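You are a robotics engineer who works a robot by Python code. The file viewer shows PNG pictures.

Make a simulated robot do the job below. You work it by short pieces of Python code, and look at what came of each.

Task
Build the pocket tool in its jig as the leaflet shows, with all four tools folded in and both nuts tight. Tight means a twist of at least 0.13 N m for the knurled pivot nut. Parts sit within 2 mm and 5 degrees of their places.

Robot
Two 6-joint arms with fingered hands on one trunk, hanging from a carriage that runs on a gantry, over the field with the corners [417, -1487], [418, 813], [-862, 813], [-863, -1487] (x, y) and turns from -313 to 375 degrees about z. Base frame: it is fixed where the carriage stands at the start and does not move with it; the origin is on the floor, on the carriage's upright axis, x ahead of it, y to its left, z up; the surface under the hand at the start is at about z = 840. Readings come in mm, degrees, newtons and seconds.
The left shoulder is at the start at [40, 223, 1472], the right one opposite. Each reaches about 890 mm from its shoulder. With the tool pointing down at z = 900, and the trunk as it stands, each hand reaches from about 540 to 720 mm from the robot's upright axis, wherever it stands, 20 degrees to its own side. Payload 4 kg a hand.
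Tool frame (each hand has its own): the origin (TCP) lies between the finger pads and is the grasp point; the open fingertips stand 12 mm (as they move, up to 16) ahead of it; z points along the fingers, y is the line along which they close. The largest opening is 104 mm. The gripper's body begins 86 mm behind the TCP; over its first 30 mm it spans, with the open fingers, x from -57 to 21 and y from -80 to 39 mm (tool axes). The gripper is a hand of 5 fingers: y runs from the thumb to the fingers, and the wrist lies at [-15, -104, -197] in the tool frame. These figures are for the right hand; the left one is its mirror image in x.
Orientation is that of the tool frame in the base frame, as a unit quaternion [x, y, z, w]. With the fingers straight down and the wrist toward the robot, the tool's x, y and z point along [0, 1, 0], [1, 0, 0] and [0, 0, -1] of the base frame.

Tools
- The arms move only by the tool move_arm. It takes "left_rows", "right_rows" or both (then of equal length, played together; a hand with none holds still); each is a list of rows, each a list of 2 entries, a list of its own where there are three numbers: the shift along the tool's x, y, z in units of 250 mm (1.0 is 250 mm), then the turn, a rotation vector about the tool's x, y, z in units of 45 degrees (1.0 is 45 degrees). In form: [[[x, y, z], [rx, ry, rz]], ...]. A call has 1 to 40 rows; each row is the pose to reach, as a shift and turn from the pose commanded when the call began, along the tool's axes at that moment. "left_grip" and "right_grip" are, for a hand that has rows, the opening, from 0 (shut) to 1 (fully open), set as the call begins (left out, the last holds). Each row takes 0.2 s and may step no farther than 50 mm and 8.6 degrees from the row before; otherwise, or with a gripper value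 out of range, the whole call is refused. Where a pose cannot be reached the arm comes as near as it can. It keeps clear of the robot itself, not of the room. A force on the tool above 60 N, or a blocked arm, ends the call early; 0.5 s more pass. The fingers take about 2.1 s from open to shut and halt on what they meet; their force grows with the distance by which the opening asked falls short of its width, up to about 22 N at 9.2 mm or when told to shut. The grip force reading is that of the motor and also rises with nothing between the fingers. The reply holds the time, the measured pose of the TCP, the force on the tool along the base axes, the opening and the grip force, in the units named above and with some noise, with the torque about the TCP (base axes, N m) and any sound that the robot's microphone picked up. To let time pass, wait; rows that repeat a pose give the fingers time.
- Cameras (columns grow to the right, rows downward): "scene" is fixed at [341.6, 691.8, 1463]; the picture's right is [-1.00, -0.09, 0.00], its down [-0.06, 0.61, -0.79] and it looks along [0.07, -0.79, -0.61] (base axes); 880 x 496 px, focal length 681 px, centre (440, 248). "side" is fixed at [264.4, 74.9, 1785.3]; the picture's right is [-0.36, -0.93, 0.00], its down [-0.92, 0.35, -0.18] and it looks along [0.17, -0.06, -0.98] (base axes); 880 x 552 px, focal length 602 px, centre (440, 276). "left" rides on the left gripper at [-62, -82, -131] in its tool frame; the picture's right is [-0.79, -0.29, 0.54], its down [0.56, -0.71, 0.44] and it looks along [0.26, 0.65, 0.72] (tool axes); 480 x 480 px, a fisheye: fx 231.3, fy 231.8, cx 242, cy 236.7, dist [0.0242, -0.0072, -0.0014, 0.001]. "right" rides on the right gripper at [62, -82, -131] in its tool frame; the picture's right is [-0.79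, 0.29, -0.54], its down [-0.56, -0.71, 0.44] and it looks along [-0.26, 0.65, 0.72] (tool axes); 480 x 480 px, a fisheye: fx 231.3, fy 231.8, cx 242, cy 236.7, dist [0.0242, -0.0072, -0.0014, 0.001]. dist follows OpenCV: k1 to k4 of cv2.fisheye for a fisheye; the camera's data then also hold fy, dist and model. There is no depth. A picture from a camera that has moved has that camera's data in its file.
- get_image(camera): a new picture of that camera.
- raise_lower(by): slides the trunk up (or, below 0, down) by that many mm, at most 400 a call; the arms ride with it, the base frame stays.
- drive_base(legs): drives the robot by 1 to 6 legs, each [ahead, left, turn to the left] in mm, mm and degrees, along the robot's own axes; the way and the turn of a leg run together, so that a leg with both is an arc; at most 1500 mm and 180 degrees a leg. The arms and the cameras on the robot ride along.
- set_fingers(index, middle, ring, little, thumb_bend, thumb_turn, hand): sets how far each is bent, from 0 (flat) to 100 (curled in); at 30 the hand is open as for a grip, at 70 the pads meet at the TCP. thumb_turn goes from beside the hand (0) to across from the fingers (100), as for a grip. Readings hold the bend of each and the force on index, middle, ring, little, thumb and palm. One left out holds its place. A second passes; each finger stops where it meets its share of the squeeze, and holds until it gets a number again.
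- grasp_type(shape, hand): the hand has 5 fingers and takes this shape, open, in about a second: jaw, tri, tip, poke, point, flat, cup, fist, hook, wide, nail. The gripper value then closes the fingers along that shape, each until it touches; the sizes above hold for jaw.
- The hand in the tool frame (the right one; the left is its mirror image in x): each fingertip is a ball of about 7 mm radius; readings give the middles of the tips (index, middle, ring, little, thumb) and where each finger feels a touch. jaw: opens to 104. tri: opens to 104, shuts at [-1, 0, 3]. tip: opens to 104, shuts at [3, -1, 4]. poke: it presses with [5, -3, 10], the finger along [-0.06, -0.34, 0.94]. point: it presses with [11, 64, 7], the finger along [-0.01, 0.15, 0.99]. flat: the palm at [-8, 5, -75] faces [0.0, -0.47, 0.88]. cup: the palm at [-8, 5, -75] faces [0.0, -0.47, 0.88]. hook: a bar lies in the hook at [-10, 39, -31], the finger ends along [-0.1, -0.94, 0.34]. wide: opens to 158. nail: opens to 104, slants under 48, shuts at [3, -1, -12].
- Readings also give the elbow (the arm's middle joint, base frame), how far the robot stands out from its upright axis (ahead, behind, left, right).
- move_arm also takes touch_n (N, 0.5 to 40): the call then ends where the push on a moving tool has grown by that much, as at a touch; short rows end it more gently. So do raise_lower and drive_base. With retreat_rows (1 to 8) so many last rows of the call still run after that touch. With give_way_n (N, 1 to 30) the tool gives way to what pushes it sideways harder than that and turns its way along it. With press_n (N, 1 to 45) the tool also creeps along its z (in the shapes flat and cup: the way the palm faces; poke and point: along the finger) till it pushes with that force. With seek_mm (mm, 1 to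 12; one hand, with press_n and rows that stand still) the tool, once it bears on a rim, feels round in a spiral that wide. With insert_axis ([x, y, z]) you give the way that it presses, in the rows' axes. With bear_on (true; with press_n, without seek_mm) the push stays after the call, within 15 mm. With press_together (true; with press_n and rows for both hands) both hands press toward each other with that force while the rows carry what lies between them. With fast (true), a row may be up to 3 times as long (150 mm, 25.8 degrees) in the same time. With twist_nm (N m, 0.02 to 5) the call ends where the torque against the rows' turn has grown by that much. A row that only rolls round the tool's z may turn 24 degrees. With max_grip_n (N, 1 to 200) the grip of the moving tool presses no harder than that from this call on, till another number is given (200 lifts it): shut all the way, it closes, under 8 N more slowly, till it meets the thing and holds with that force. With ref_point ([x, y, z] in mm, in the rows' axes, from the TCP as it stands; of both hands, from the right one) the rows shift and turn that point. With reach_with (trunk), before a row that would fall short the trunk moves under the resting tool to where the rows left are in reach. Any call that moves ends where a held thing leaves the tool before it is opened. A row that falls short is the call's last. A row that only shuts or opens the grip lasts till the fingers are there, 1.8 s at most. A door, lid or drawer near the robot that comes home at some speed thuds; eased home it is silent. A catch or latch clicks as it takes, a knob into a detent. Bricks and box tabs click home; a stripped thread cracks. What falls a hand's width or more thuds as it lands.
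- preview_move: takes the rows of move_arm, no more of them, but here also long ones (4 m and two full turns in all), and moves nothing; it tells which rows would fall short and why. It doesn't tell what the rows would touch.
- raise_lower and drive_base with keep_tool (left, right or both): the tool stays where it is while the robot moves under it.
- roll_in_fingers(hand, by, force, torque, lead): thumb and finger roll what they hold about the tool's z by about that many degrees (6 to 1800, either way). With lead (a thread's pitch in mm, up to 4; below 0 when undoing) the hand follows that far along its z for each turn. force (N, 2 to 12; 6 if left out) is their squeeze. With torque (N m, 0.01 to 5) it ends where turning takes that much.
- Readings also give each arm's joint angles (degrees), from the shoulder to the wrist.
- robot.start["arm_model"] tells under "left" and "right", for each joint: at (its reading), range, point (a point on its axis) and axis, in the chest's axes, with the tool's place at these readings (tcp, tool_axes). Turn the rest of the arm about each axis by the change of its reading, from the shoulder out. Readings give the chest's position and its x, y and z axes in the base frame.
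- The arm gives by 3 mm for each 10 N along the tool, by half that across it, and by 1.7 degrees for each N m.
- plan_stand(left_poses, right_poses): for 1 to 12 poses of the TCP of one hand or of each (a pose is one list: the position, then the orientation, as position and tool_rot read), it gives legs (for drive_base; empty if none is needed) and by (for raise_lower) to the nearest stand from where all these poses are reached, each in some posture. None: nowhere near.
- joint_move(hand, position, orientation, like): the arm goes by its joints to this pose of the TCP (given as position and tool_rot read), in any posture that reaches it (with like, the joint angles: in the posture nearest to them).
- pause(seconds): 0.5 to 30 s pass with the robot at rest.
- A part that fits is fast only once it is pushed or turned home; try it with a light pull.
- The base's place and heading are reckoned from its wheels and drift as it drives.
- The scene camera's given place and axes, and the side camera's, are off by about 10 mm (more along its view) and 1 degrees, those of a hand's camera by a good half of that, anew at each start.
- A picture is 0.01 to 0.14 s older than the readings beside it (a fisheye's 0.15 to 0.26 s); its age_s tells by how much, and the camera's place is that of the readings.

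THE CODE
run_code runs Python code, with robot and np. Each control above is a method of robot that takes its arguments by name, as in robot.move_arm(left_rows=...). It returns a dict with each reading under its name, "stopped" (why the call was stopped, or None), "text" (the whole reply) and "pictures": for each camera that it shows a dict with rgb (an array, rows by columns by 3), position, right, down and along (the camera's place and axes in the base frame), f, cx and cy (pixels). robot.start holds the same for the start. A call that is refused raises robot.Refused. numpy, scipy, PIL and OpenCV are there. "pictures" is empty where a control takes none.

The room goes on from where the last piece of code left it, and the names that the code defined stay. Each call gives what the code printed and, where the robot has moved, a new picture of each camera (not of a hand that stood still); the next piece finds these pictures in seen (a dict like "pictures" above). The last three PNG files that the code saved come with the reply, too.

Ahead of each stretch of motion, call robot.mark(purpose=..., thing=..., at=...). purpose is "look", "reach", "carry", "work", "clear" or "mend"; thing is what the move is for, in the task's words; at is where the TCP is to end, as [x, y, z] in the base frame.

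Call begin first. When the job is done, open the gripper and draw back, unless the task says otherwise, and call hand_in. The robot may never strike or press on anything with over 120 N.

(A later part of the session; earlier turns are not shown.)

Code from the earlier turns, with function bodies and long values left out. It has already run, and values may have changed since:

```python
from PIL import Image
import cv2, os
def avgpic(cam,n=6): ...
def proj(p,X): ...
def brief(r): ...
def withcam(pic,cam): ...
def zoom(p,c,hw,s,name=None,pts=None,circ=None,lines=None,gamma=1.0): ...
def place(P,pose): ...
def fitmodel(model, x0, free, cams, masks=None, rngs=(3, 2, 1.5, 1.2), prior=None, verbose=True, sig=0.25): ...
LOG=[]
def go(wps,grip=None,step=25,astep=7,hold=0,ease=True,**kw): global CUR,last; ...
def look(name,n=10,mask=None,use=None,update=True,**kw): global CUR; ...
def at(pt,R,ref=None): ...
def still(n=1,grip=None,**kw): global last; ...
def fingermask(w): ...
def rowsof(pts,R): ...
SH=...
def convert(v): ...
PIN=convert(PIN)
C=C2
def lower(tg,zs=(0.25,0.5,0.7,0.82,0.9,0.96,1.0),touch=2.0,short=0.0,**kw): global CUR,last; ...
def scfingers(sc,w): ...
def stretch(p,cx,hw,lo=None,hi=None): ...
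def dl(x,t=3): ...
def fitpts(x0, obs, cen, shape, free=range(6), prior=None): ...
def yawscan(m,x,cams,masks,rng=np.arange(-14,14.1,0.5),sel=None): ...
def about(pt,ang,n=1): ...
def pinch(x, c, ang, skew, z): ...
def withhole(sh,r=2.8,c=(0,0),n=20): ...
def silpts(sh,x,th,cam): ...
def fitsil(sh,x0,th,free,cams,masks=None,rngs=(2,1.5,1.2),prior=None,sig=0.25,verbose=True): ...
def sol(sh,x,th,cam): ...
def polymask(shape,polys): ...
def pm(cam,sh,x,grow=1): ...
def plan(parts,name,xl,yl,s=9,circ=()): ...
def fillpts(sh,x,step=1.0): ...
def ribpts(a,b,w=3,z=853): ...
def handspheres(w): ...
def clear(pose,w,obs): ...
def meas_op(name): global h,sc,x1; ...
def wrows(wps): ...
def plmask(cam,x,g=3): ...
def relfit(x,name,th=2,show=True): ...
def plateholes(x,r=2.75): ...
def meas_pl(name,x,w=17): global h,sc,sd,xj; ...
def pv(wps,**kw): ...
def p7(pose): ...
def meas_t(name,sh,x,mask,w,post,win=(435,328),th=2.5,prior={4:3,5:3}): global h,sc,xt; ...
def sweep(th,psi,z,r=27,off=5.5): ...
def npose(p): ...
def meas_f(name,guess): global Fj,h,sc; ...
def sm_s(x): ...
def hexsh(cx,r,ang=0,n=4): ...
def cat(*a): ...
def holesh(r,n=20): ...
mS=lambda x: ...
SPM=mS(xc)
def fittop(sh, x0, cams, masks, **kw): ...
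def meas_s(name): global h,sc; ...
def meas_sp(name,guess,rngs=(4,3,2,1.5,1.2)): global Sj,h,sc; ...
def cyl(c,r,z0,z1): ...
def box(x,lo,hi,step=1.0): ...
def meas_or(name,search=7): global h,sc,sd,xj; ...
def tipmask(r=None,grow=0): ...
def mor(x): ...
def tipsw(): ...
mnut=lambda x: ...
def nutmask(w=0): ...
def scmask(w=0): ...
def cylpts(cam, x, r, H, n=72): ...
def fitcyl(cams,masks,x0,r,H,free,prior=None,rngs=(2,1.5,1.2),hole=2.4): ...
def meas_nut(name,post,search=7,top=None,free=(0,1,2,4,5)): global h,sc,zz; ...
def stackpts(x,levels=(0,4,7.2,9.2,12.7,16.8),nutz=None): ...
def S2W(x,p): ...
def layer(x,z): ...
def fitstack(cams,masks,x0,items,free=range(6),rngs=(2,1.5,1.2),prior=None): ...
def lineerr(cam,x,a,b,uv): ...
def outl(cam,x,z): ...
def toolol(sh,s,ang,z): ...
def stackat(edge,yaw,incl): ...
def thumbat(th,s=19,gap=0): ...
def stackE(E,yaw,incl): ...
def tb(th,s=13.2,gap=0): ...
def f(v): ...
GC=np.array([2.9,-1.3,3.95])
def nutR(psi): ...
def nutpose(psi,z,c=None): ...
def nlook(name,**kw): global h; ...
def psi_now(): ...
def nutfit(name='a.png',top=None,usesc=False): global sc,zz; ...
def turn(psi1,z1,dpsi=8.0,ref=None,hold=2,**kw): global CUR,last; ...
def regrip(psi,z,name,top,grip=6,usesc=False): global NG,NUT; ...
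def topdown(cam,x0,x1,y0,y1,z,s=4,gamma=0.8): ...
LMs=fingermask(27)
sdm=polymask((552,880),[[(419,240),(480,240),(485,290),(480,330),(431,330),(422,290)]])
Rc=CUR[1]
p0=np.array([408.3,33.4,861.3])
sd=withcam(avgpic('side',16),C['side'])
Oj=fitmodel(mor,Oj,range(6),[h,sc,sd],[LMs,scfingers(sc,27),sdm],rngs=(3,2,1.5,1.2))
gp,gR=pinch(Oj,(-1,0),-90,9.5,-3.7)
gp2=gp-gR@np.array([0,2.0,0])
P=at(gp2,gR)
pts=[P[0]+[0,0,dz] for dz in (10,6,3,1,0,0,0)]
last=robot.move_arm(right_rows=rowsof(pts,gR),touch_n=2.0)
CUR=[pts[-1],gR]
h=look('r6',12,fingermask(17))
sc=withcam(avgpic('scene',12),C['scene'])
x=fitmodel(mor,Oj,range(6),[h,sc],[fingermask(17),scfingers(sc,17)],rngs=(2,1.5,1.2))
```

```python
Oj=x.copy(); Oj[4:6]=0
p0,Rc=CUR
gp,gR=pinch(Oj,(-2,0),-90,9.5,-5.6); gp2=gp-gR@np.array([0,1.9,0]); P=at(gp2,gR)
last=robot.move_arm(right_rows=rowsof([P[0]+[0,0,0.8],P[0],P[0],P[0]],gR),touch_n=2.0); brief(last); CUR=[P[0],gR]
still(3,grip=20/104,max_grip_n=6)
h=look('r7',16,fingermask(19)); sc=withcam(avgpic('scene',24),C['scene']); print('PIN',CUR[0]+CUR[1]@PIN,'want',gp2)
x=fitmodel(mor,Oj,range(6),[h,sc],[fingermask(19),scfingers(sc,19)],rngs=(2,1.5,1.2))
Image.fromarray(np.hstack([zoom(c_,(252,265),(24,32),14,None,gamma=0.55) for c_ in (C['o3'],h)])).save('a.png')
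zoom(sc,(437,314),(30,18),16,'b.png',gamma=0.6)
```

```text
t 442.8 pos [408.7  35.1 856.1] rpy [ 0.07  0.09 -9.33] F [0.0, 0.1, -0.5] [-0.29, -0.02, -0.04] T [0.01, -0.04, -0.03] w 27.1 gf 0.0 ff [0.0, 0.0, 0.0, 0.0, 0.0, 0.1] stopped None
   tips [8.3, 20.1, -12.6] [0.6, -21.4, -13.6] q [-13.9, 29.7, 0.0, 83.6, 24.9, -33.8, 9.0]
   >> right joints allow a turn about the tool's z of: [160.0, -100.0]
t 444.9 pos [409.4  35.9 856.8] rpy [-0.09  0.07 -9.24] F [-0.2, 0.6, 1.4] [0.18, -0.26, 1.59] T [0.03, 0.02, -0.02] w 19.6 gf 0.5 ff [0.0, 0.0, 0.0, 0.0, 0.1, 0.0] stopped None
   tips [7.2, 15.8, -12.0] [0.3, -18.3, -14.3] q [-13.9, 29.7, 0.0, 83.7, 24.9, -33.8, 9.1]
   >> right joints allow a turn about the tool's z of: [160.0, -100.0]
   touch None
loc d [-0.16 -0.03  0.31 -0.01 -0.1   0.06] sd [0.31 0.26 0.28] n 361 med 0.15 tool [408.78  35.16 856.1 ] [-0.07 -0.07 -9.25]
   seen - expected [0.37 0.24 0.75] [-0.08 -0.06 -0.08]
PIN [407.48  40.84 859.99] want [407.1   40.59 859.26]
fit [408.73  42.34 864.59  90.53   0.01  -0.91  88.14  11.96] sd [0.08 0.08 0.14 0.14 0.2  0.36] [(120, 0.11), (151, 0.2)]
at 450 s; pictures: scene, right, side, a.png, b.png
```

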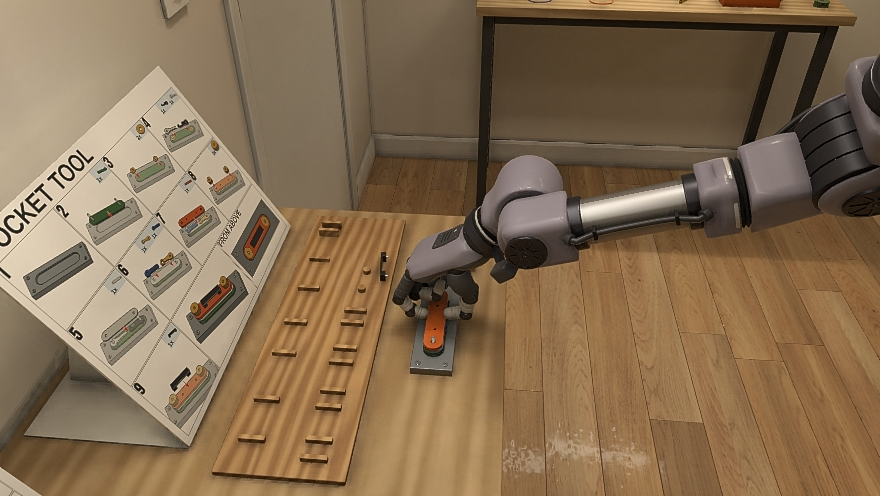

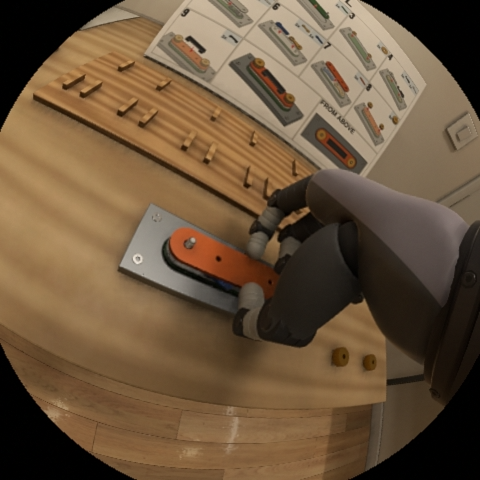

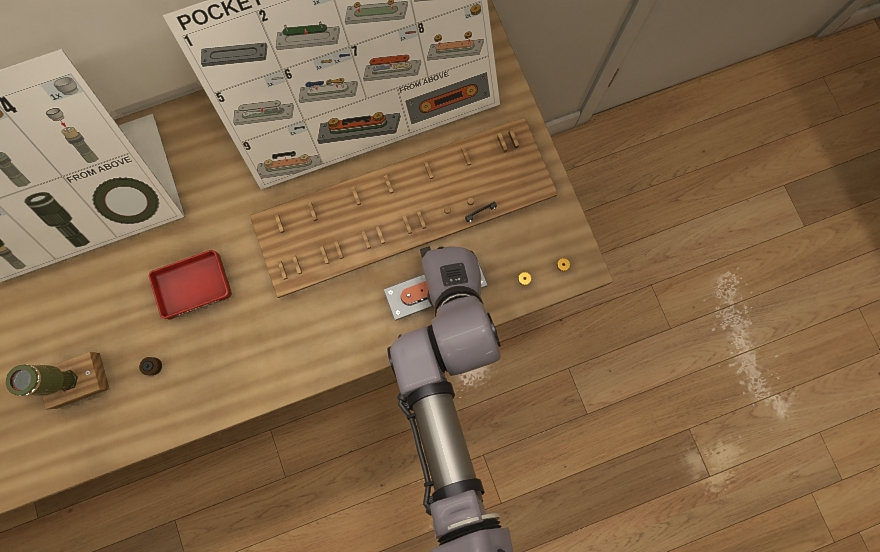

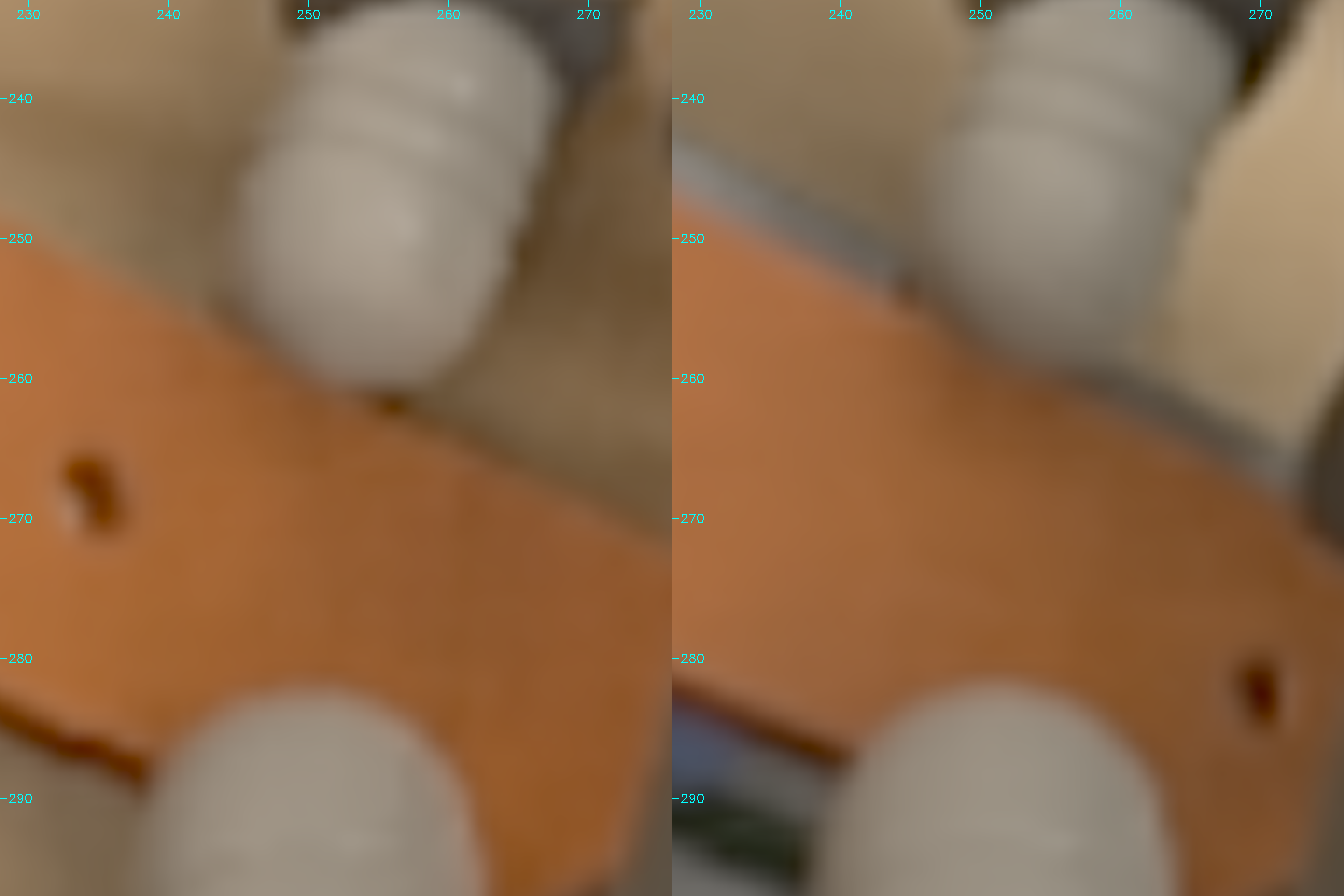

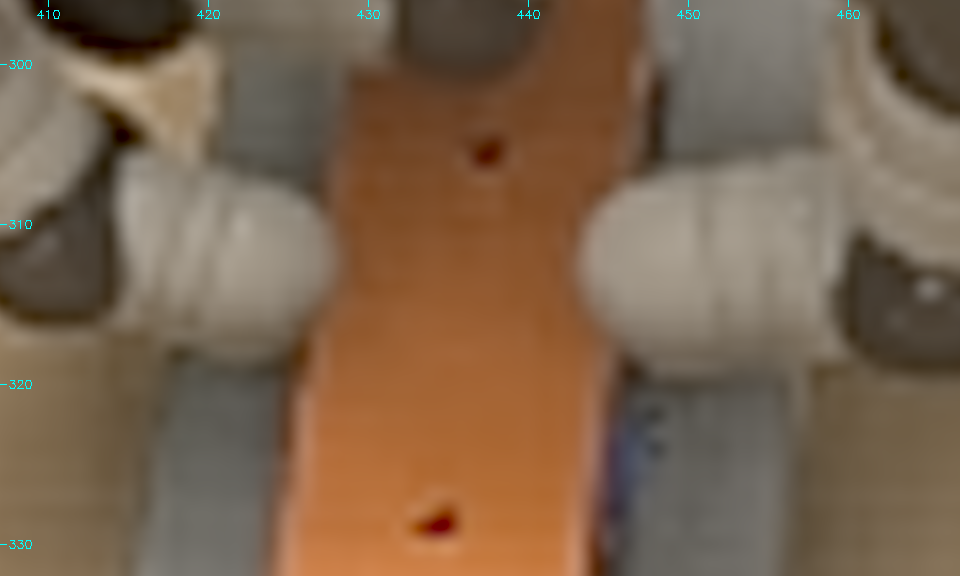

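```python
import inspect
h=avgpic('right',10); sc=withcam(avgpic('scene',16),C['scene']); sd=withcam(avgpic('side',16),C['side'])
print(h['position'],h['right'],h['down'],h['along'])
print(proj(h,[408.7,42.3,865]),proj(sc,[408.7,42.3,865]),proj(sd,[408.7,42.3,865]))
zoom(h,(230,270),(90,75),6,'a.png',gamma=0.7)
zoom(sc,(437,315),(50,50),10,'b.png',gamma=0.7)
zoom(sd,(412,295),(50,50),10,'c.png',gamma=0.9)
```

```text
[337.4 109.6 987.1] [ 0.16 -0.83  0.54] [-0.79 -0.44 -0.44] [ 0.6  -0.36 -0.72]
[242.89 276.72] [435.82 316.66] [434.75 284.97]
at 455 s; pictures: a.png, b.png, c.png
```

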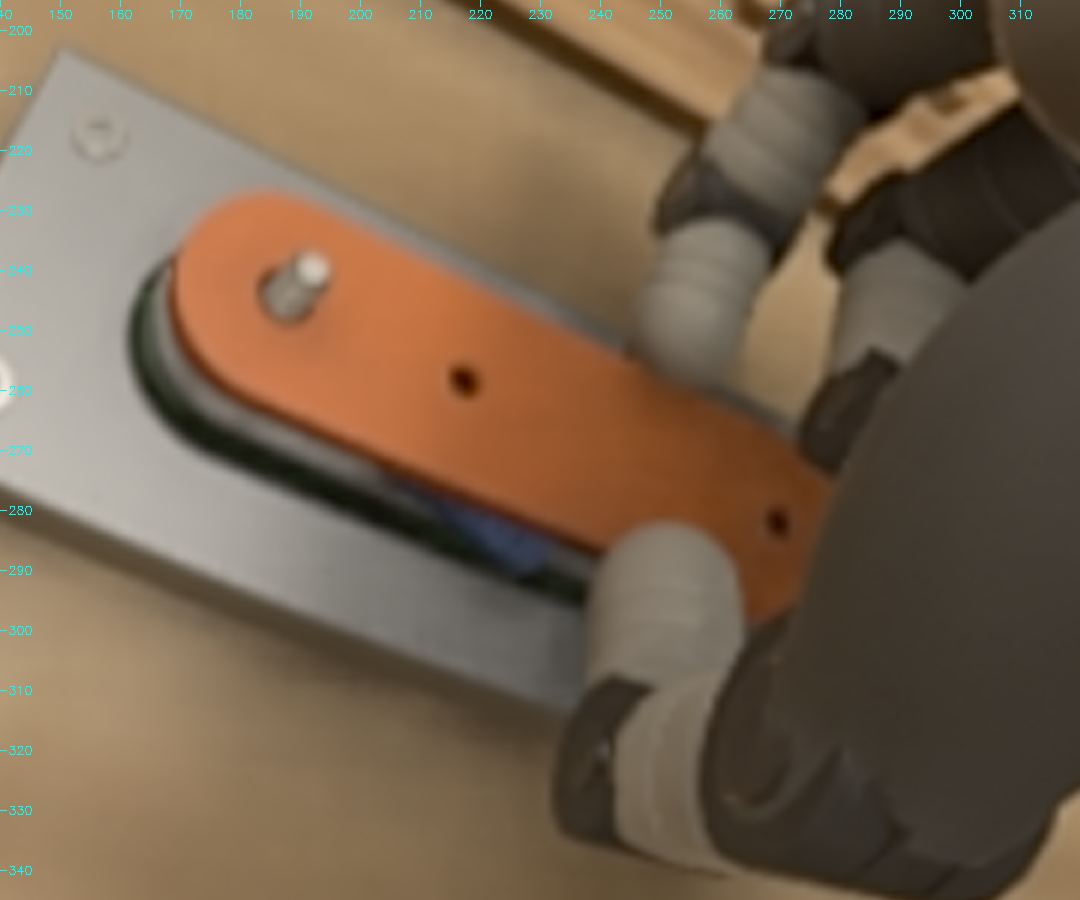

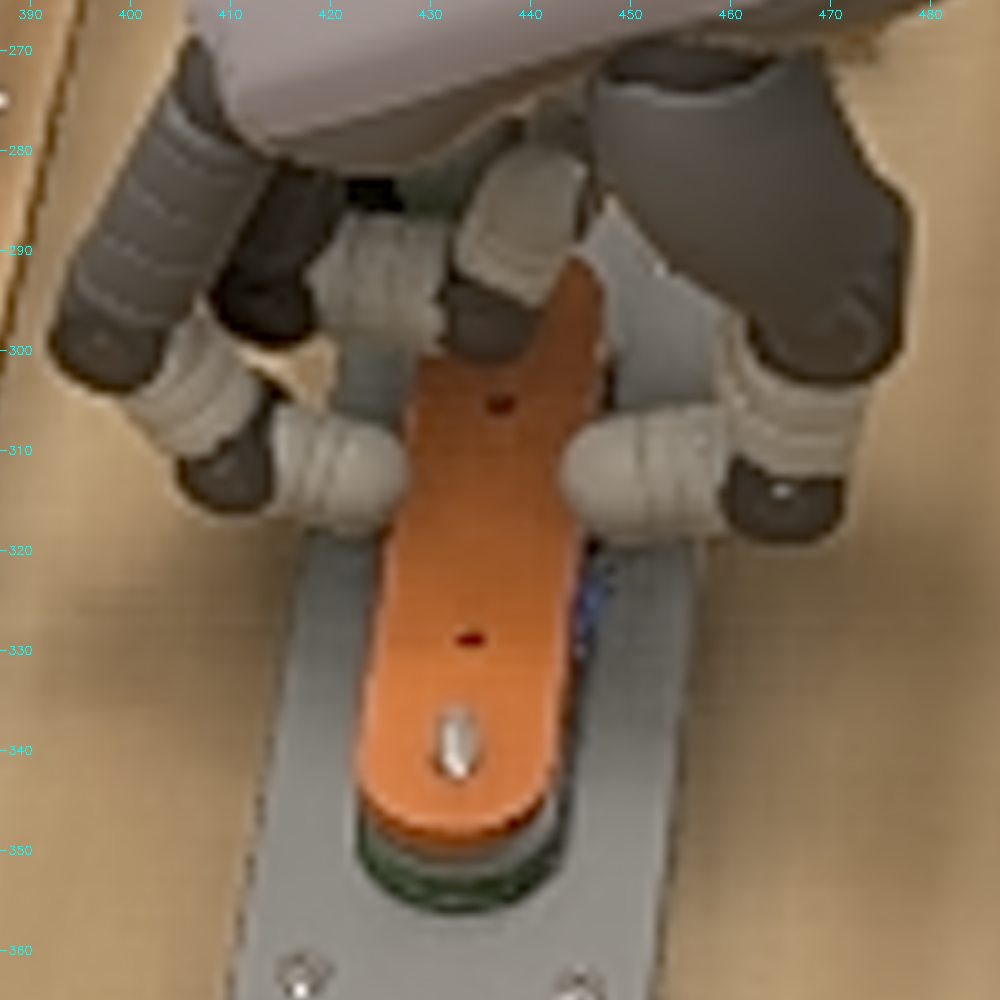

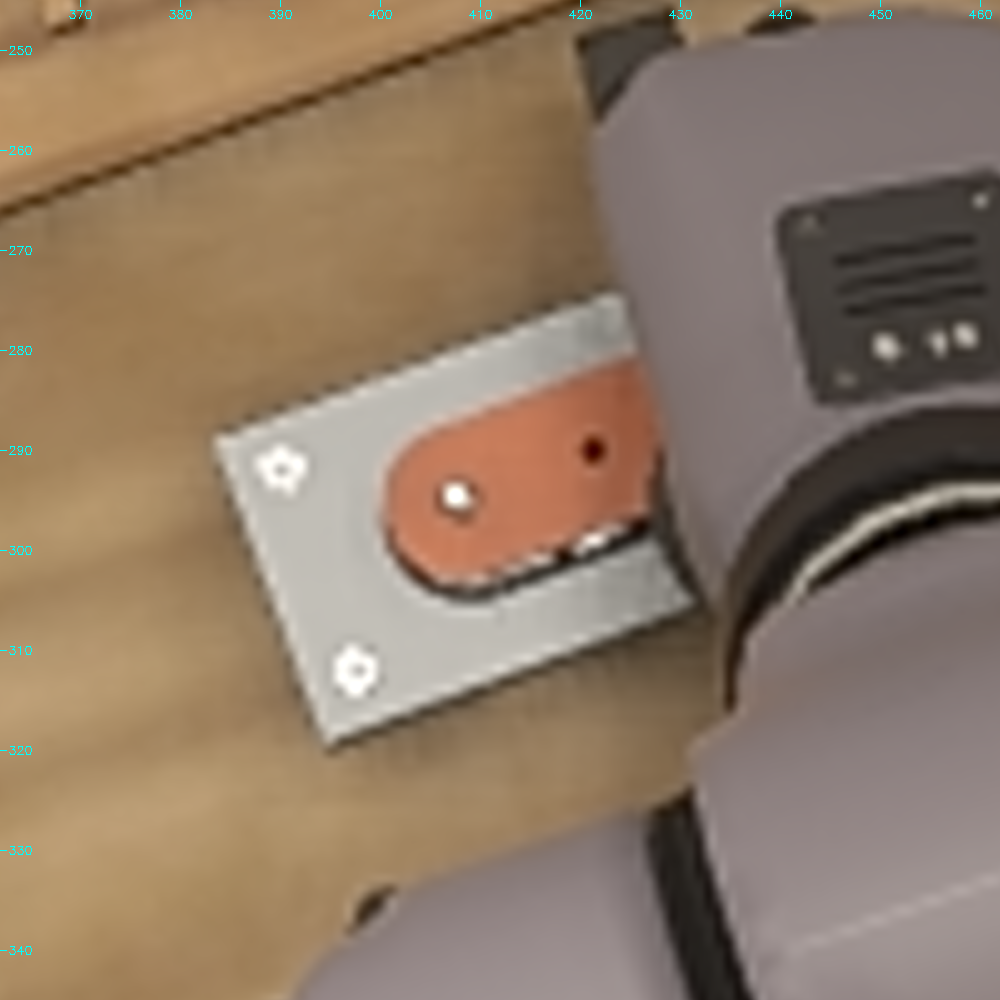

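```python
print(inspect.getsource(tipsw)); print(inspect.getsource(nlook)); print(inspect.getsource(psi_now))
tw=tipsw(); print(tw)
for k in SH: 
    v=SH[k]; print(k,type(v), (np.round(np.asarray(v),1).tolist() if not isinstance(v,dict) and np.asarray(v,dtype=object).size<120 else '...'))
print(type(SPM)); print(SPM if np.asarray(SPM,dtype=object).size<120 else np.asarray(SPM).shape)
print('Oj',Oj)
tp=np.array(last['right_fingertips']); W=CUR[0]+tp@CUR[1].T; print(W)
hh=withcam(h,C[LOG[-1][0]]) if LOG[-1][0] in C else h
zoom(hh,(250,275),(45,45),11,'a.png',gamma=0.7,circ=[(W[0],7),(W[4],7)],pts=[W[0],W[4]],lines=[place(plateholes(Oj)[0],Oj)])
zoom(sc,(437,312),(25,25),20,'b.png',gamma=0.7,circ=[(W[0],7),(W[4],7)],pts=[W[0],W[4]],lines=[place(plateholes(Oj)[0],Oj)])
Image.fromarray(sc['rgb']).save('c.png')
```

```text
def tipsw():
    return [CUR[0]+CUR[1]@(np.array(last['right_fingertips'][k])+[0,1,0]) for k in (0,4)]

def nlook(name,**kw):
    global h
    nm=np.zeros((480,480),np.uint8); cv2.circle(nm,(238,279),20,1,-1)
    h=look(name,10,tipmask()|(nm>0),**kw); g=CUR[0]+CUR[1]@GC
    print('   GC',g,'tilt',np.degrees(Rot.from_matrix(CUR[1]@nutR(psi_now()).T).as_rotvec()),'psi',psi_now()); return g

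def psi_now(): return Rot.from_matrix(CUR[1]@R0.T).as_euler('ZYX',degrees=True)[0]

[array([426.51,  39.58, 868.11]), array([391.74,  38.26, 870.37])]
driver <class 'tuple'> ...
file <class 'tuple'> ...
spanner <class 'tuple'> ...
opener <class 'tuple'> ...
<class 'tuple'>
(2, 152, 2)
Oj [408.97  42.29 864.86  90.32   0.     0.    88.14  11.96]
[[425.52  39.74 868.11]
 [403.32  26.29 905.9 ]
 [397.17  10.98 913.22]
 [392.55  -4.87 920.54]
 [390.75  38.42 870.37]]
at 455 s; pictures: a.png, b.png, c.png
```

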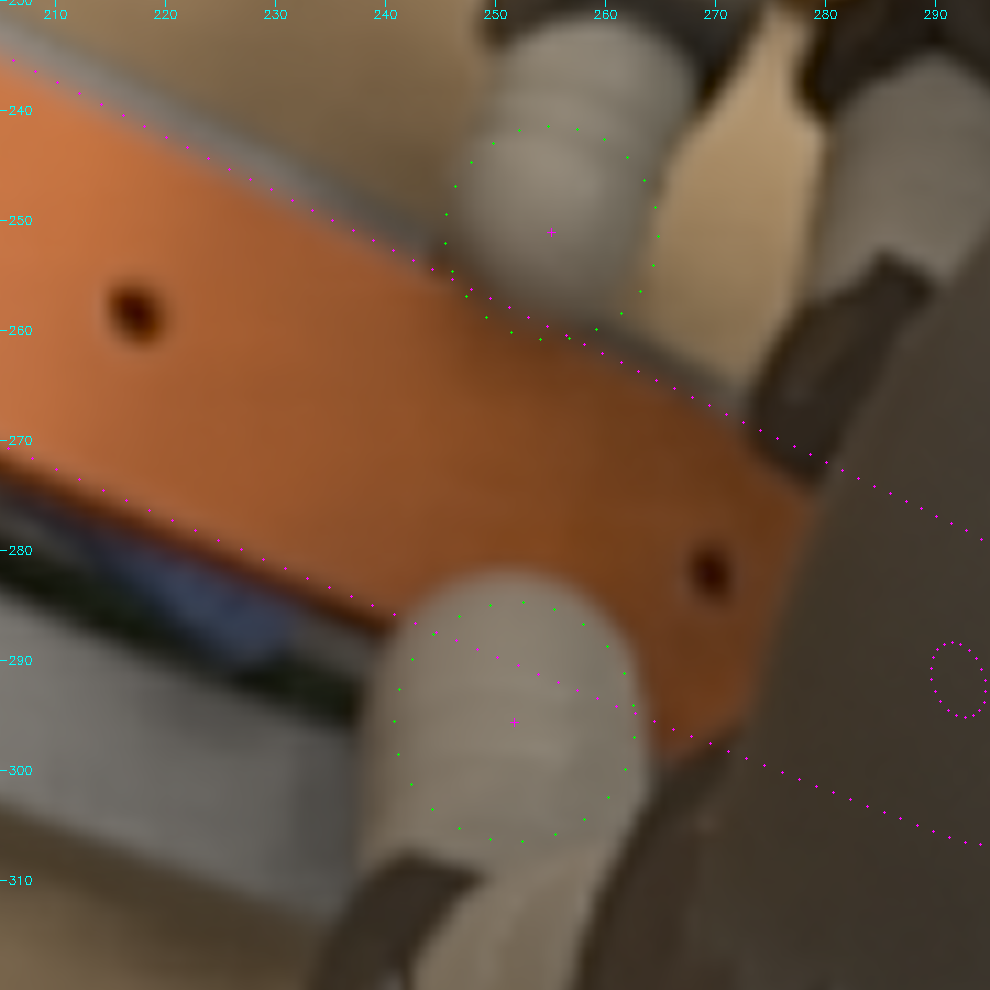

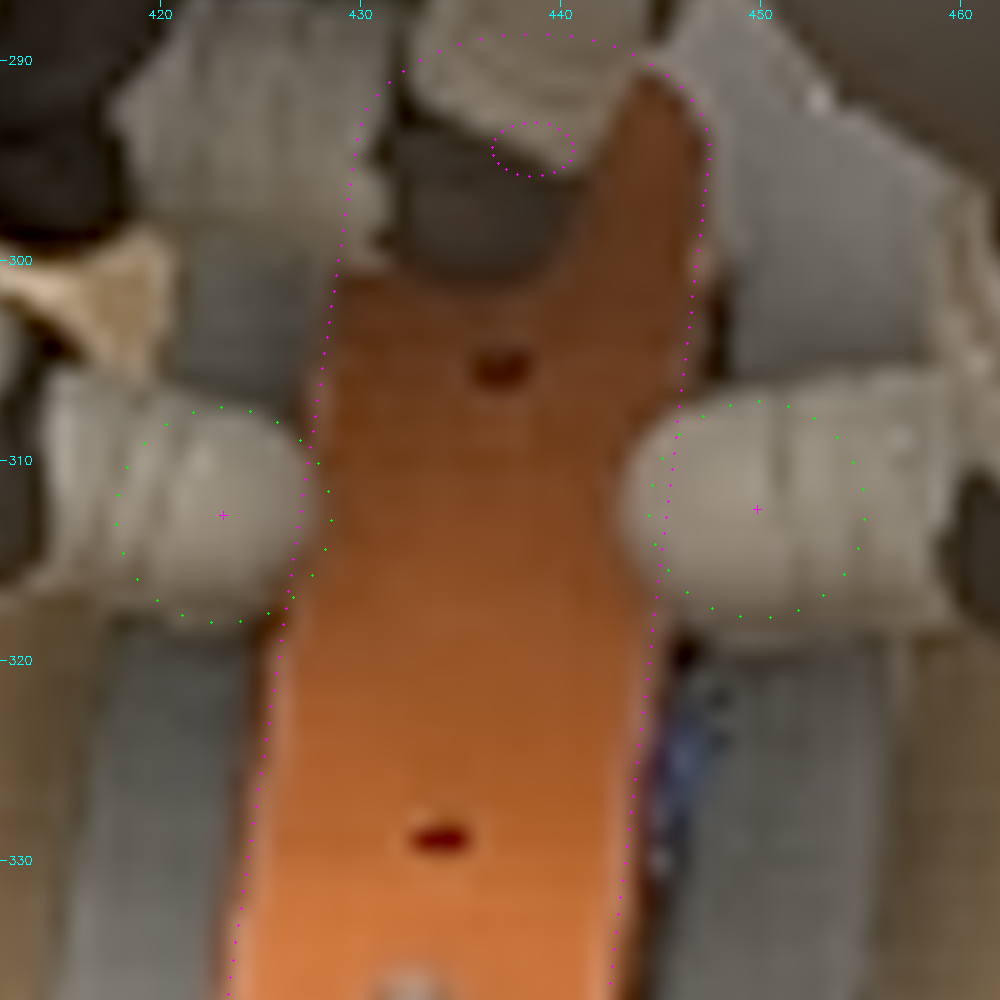

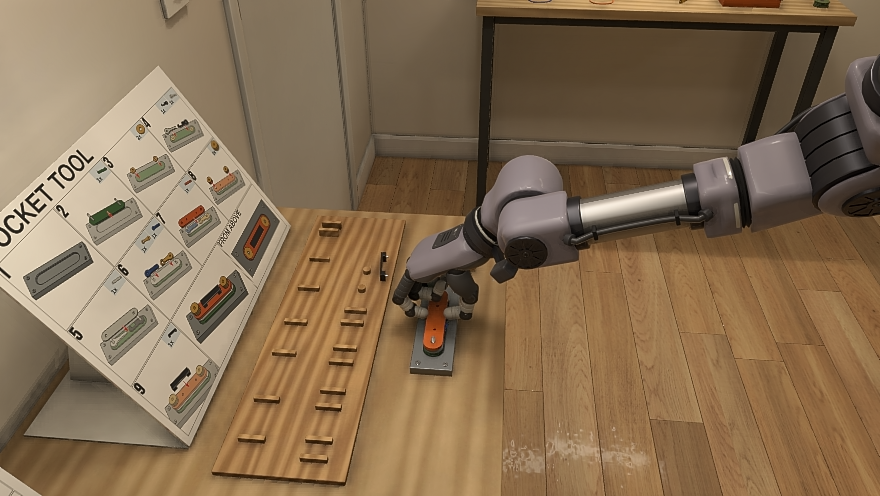

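```python
im=np.full((900,1100,3),255,np.uint8)
for i,k in enumerate(['driver','opener','file','spanner']):
    P=np.asarray(SH[k][0]); oy=110+i*180
    for p in P: cv2.circle(im,(int(150+p[0]*9),int(oy-p[1]*9)),2,(0,0,0),-1)
    cv2.putText(im,k,(10,oy-70),0,0.7,(200,0,0),2); print(k,P.min(0),P.max(0))
    for x in range(0,100,10): cv2.line(im,(150+x*9,oy-4),(150+x*9,oy+4),(0,0,255),1)
P=np.asarray(SPM[0]); oy=810
for p in P: cv2.circle(im,(int(150+p[0]*9),int(oy-p[1]*9)),2,(0,0,0),-1)
Image.fromarray(im).save('a.png')
```

```text
driver [-8.98 -9.  ] [39.6  9. ]
opener [-8.98 -9.  ] [39.8  9. ]
file [-8.98 -9.  ] [40.  9.]
spanner [-8.98 -9.  ] [39.98  9.  ]
at 455 s; pictures: a.png
```

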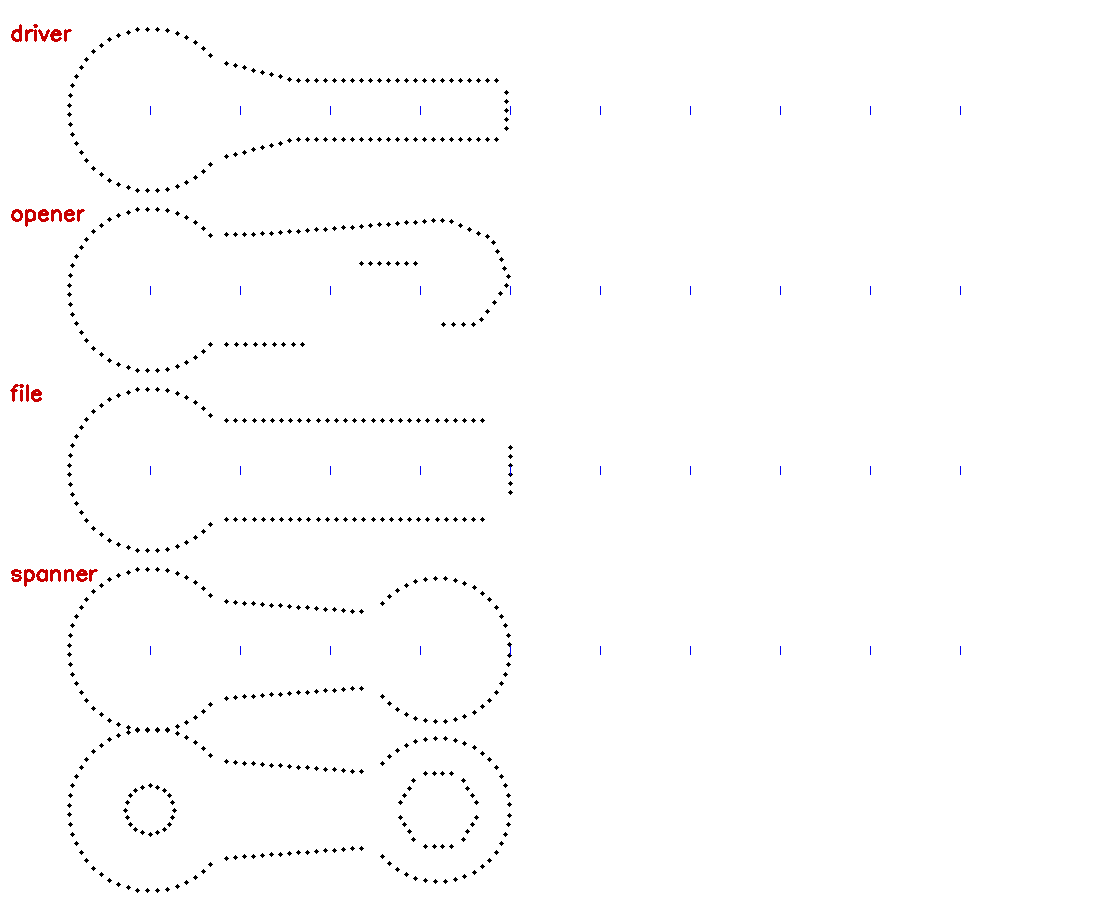

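```python
OC=np.array([408.9,42.3])
robot.mark(purpose='mend',thing='orange scale (pad pinch to take it off and refold the tools)',at=[411,39,868])
hov=nutpose(-9.3,880,OC-[1,0]); print(hov[0], pv([hov]))
still(2,grip=32/104)
go([hov],step=12)
last=robot.grasp_type(shape='tip',hand='right'); brief(last)
go([nutpose(-9.3,874,OC-[1,0]),nutpose(-9.3,864.5,OC-[1,0])],step=2.2,grip=34/104,hold=2,touch_n=3)
nm=np.zeros((480,480),np.uint8)
h=look('op1',10,tipmask()); print('GC',CUR[0]+CUR[1]@GC,tipsw())
sc=withcam(avgpic('scene',16),C['scene']); W=tipsw()
zoom(h,(235,270),(60,55),8,'a.png',gamma=0.7,circ=[(W[0],7),(W[1],8)],pts=W,lines=[place(plateholes(Oj)[0],Oj)])
zoom(sc,(437,315),(30,30),16,'b.png',gamma=0.7,circ=[(W[0],7),(W[1],8)],pts=W,lines=[place(plateholes(Oj)[0],Oj)])
```

```text
[408.51  39.26 884.01] every row is in reach
t 456.3 pos [408.7  35.5 855.1] rpy [ 0.09 -0.07 -9.33] F [0.3, 0.6, 0.2] [0.14, 0.16, 0.85] T [0.01, -0.03, 0.05] w 31.6 gf 0.1 ff [0.1, 0.0, 0.0, 0.0, 0.0, 0.0] stopped None
   tips [7.8, 22.3, -11.8] [1.3, -23.4, -13.3] q [-13.9, 29.7, 0.0, 83.5, 25.0, -33.7, 8.9]
   >> right joints allow a turn about the tool's z of: [160.0, -100.0]
   touch None
t 457.5 pos [410.3  39.3 881.8] rpy [ 0.15 -2.83 -9.34] F [0.3, 0.0, 1.2]  T [0.03, 0.01, -0.03] w 31.6 gf 0.0 ff [0.0, 0.1, 0.0, 0.0, 0.0, 0.0] stopped None
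   tips [7.8, 22.3, -11.8] [1.3, -23.4, -13.3] q [-17.8, 31.7, 0.0, 89.7, 21.8, -32.8, 15.0]
   >> right joints allow a turn about the tool's z of: [170.0, -160.0]
t 458.4 pos [410.2  39.7 881.4] rpy [ 0.15 -2.83 -9.34] F [0.0, 0.9, 0.1]  T [-0.01, -0.02, 0.02] w 95.5 gf 0.1 ff [0.0, 0.0, 0.0, 0.0, 0.0, 0.1] stopped None
   tips [10.9, 57.5, 2.4] [-0.4, -57.3, 2.6] q [-17.8, 31.7, 0.0, 89.7, 21.9, -32.8, 15.0]
t 460.9 pos [407.4  40.5 867.3] rpy [ 0.15 -2.83 -9.34] F [0.3, 0.2, -0.3] [0.29, 0.04, -0.36] T [-0.02, 0.0, 0.0] w 33.6 gf 0.1 ff [0.0, 0.0, 0.0, 0.1, 0.0, 0.1] stopped None
   tips [8.8, 24.2, 3.6] [-0.4, -24.7, 2.4] q [-16.7, 30.3, 0.0, 86.8, 22.5, -31.2, 12.7]
   >> right joints allow a turn about the tool's z of: [180.0, -150.0]
loc d [-0.52 -0.26  0.29  0.   -0.06  0.07] sd [0.32 0.3  0.32] n 363 med 0.19 tool [407.79  39.09 867.44] [ 0.11 -2.78 -9.34]
   seen - expected [-0.72 -0.18 -1.07] [ 0.15  0.2  -0.04]
GC [407.17  42.13 863.44] [array([434.23,  43.66, 865.09]), array([384.48,  42.52, 863.9 ])]
at 461 s; pictures: scene, right, side, a.png, b.png
```

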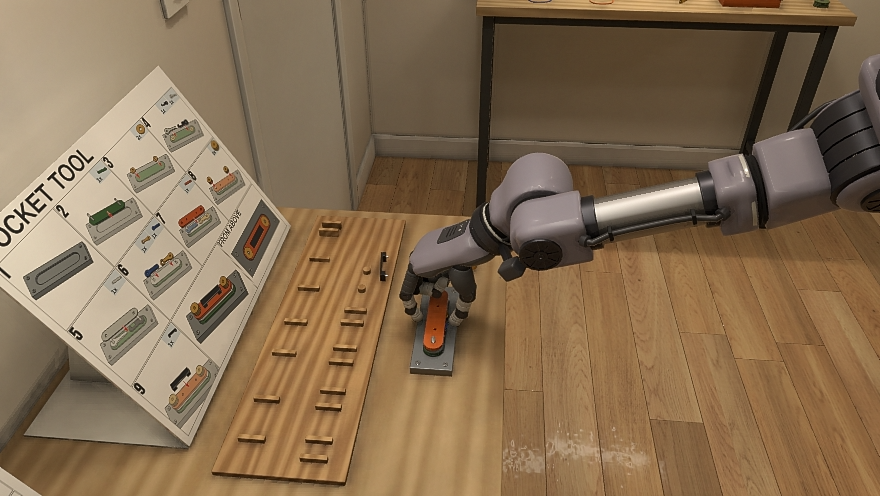

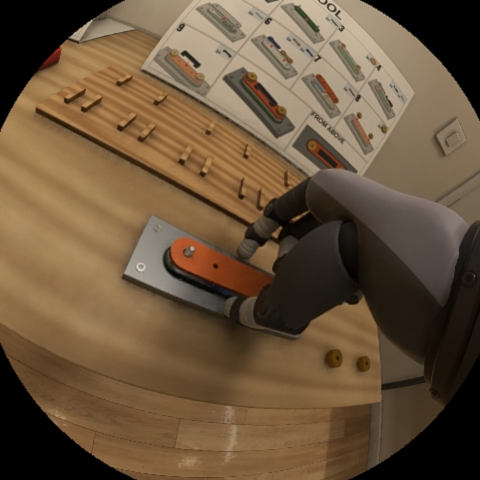

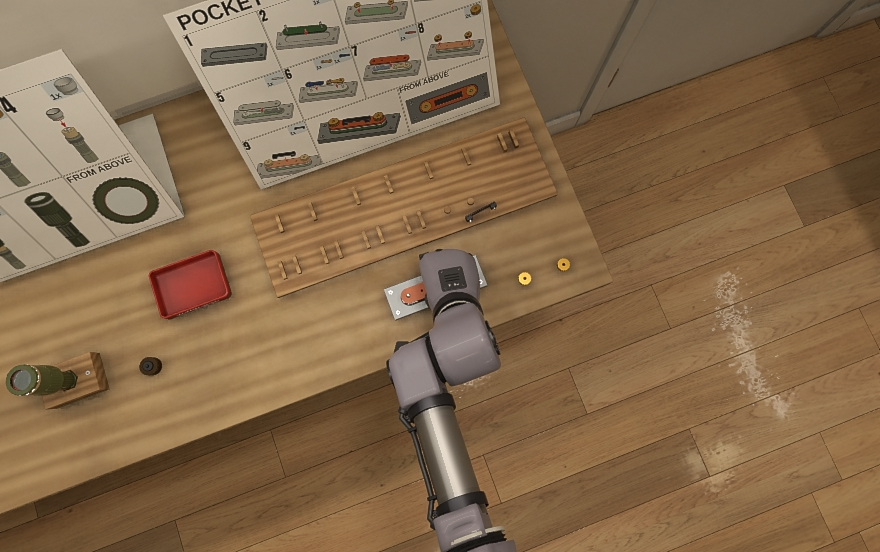

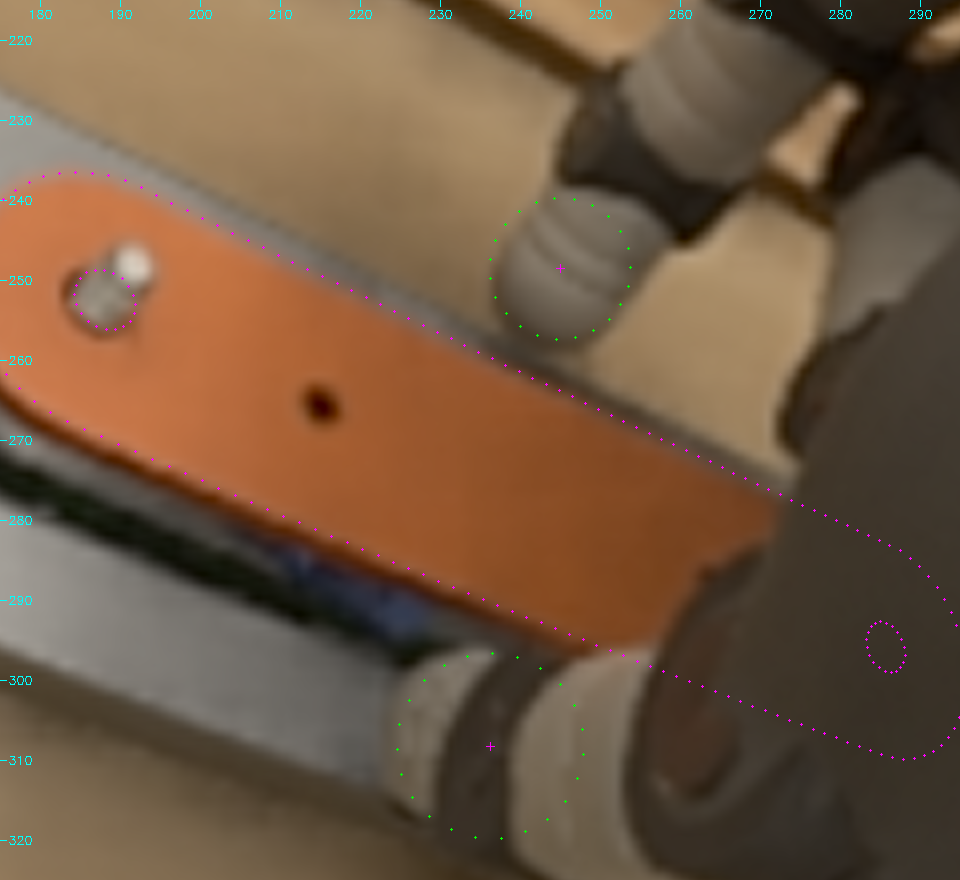

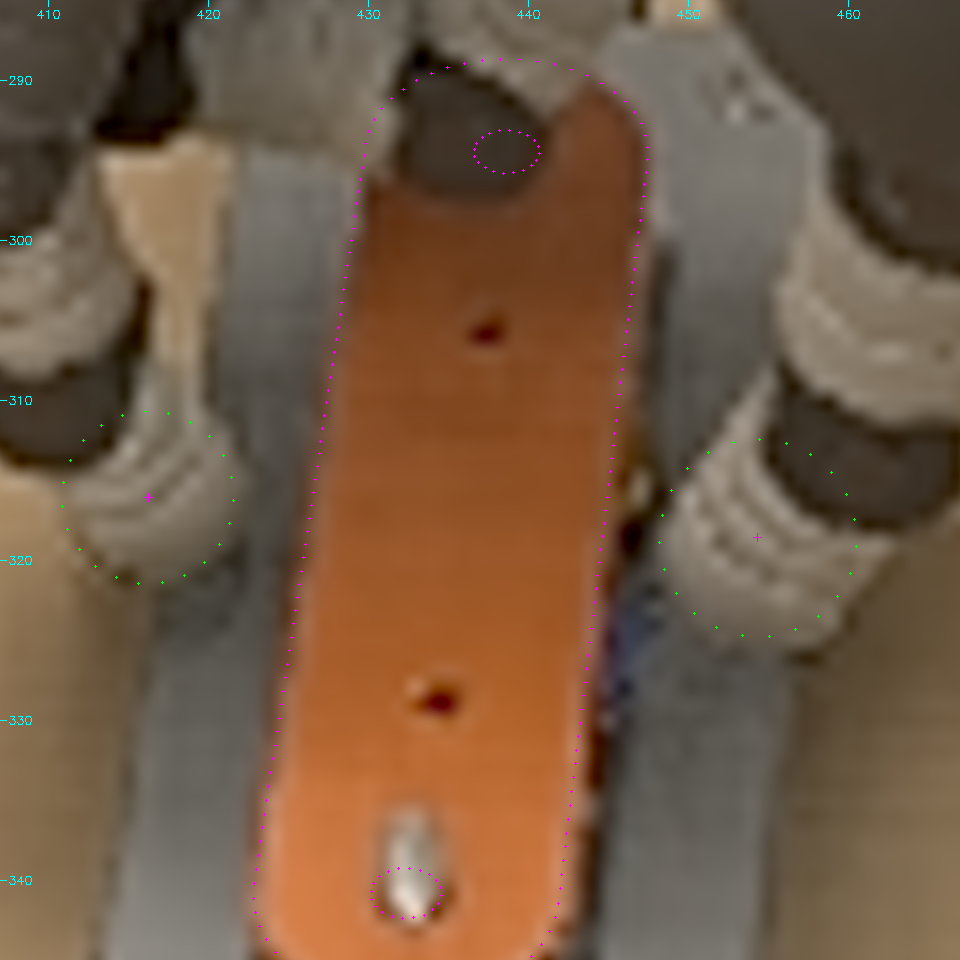

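```python
still(5,grip=17/104,max_grip_n=6)
h=look('op2',10,tipmask()); print('GC',CUR[0]+CUR[1]@GC,tipsw())
sc=withcam(avgpic('scene',16),C['scene']); W=tipsw()
zoom(h,(235,270),(60,55),8,'a.png',gamma=0.7,circ=[(W[0],7),(W[1],8)],pts=W,lines=[place(plateholes(Oj)[0],Oj)])
zoom(sc,(437,315),(30,30),16,'b.png',gamma=0.7,circ=[(W[0],7),(W[1],8)],pts=W,lines=[place(plateholes(Oj)[0],Oj)])
```

```text
t 462.8 pos [410.4  40.1 873.9] rpy [ 0.11 -3.41 -9.01] F [2.1, 0.2, 5.5] [-1.52, 0.16, 7.26] T [-0.07, 0.31, 0.04] w 14.8 gf 0.6 ff [0.0, 0.0, 0.0, 0.0, 0.3, 0.1] stopped None
   tips [7.1, 12.4, 4.3] [0.2, -14.4, 2.5] q [-16.9, 30.8, 0.0, 87.5, 22.6, -31.1, 13.0]
   >> right joints allow a turn about the tool's z of: [180.0, -150.0]
   touch [None, None, None, None, [-0.7, -13.7, 7.7]]
loc d [ 1.45  1.35 -1.39  0.01 -0.04 -0.01] sd [0.32 0.31 0.32] n 360 med 0.15 tool [409.9   37.89 872.5 ] [-0.   -3.23 -9.11]
   seen - expected [ 2.11 -1.19  5.06] [-0.19 -0.43  0.23]
GC [409.3   40.92 868.48] [array([424.48,  42.75, 868.96]), array([396.86,  40.18, 869.25])]
at 467 s; pictures: scene, right, side, a.png, b.png
```

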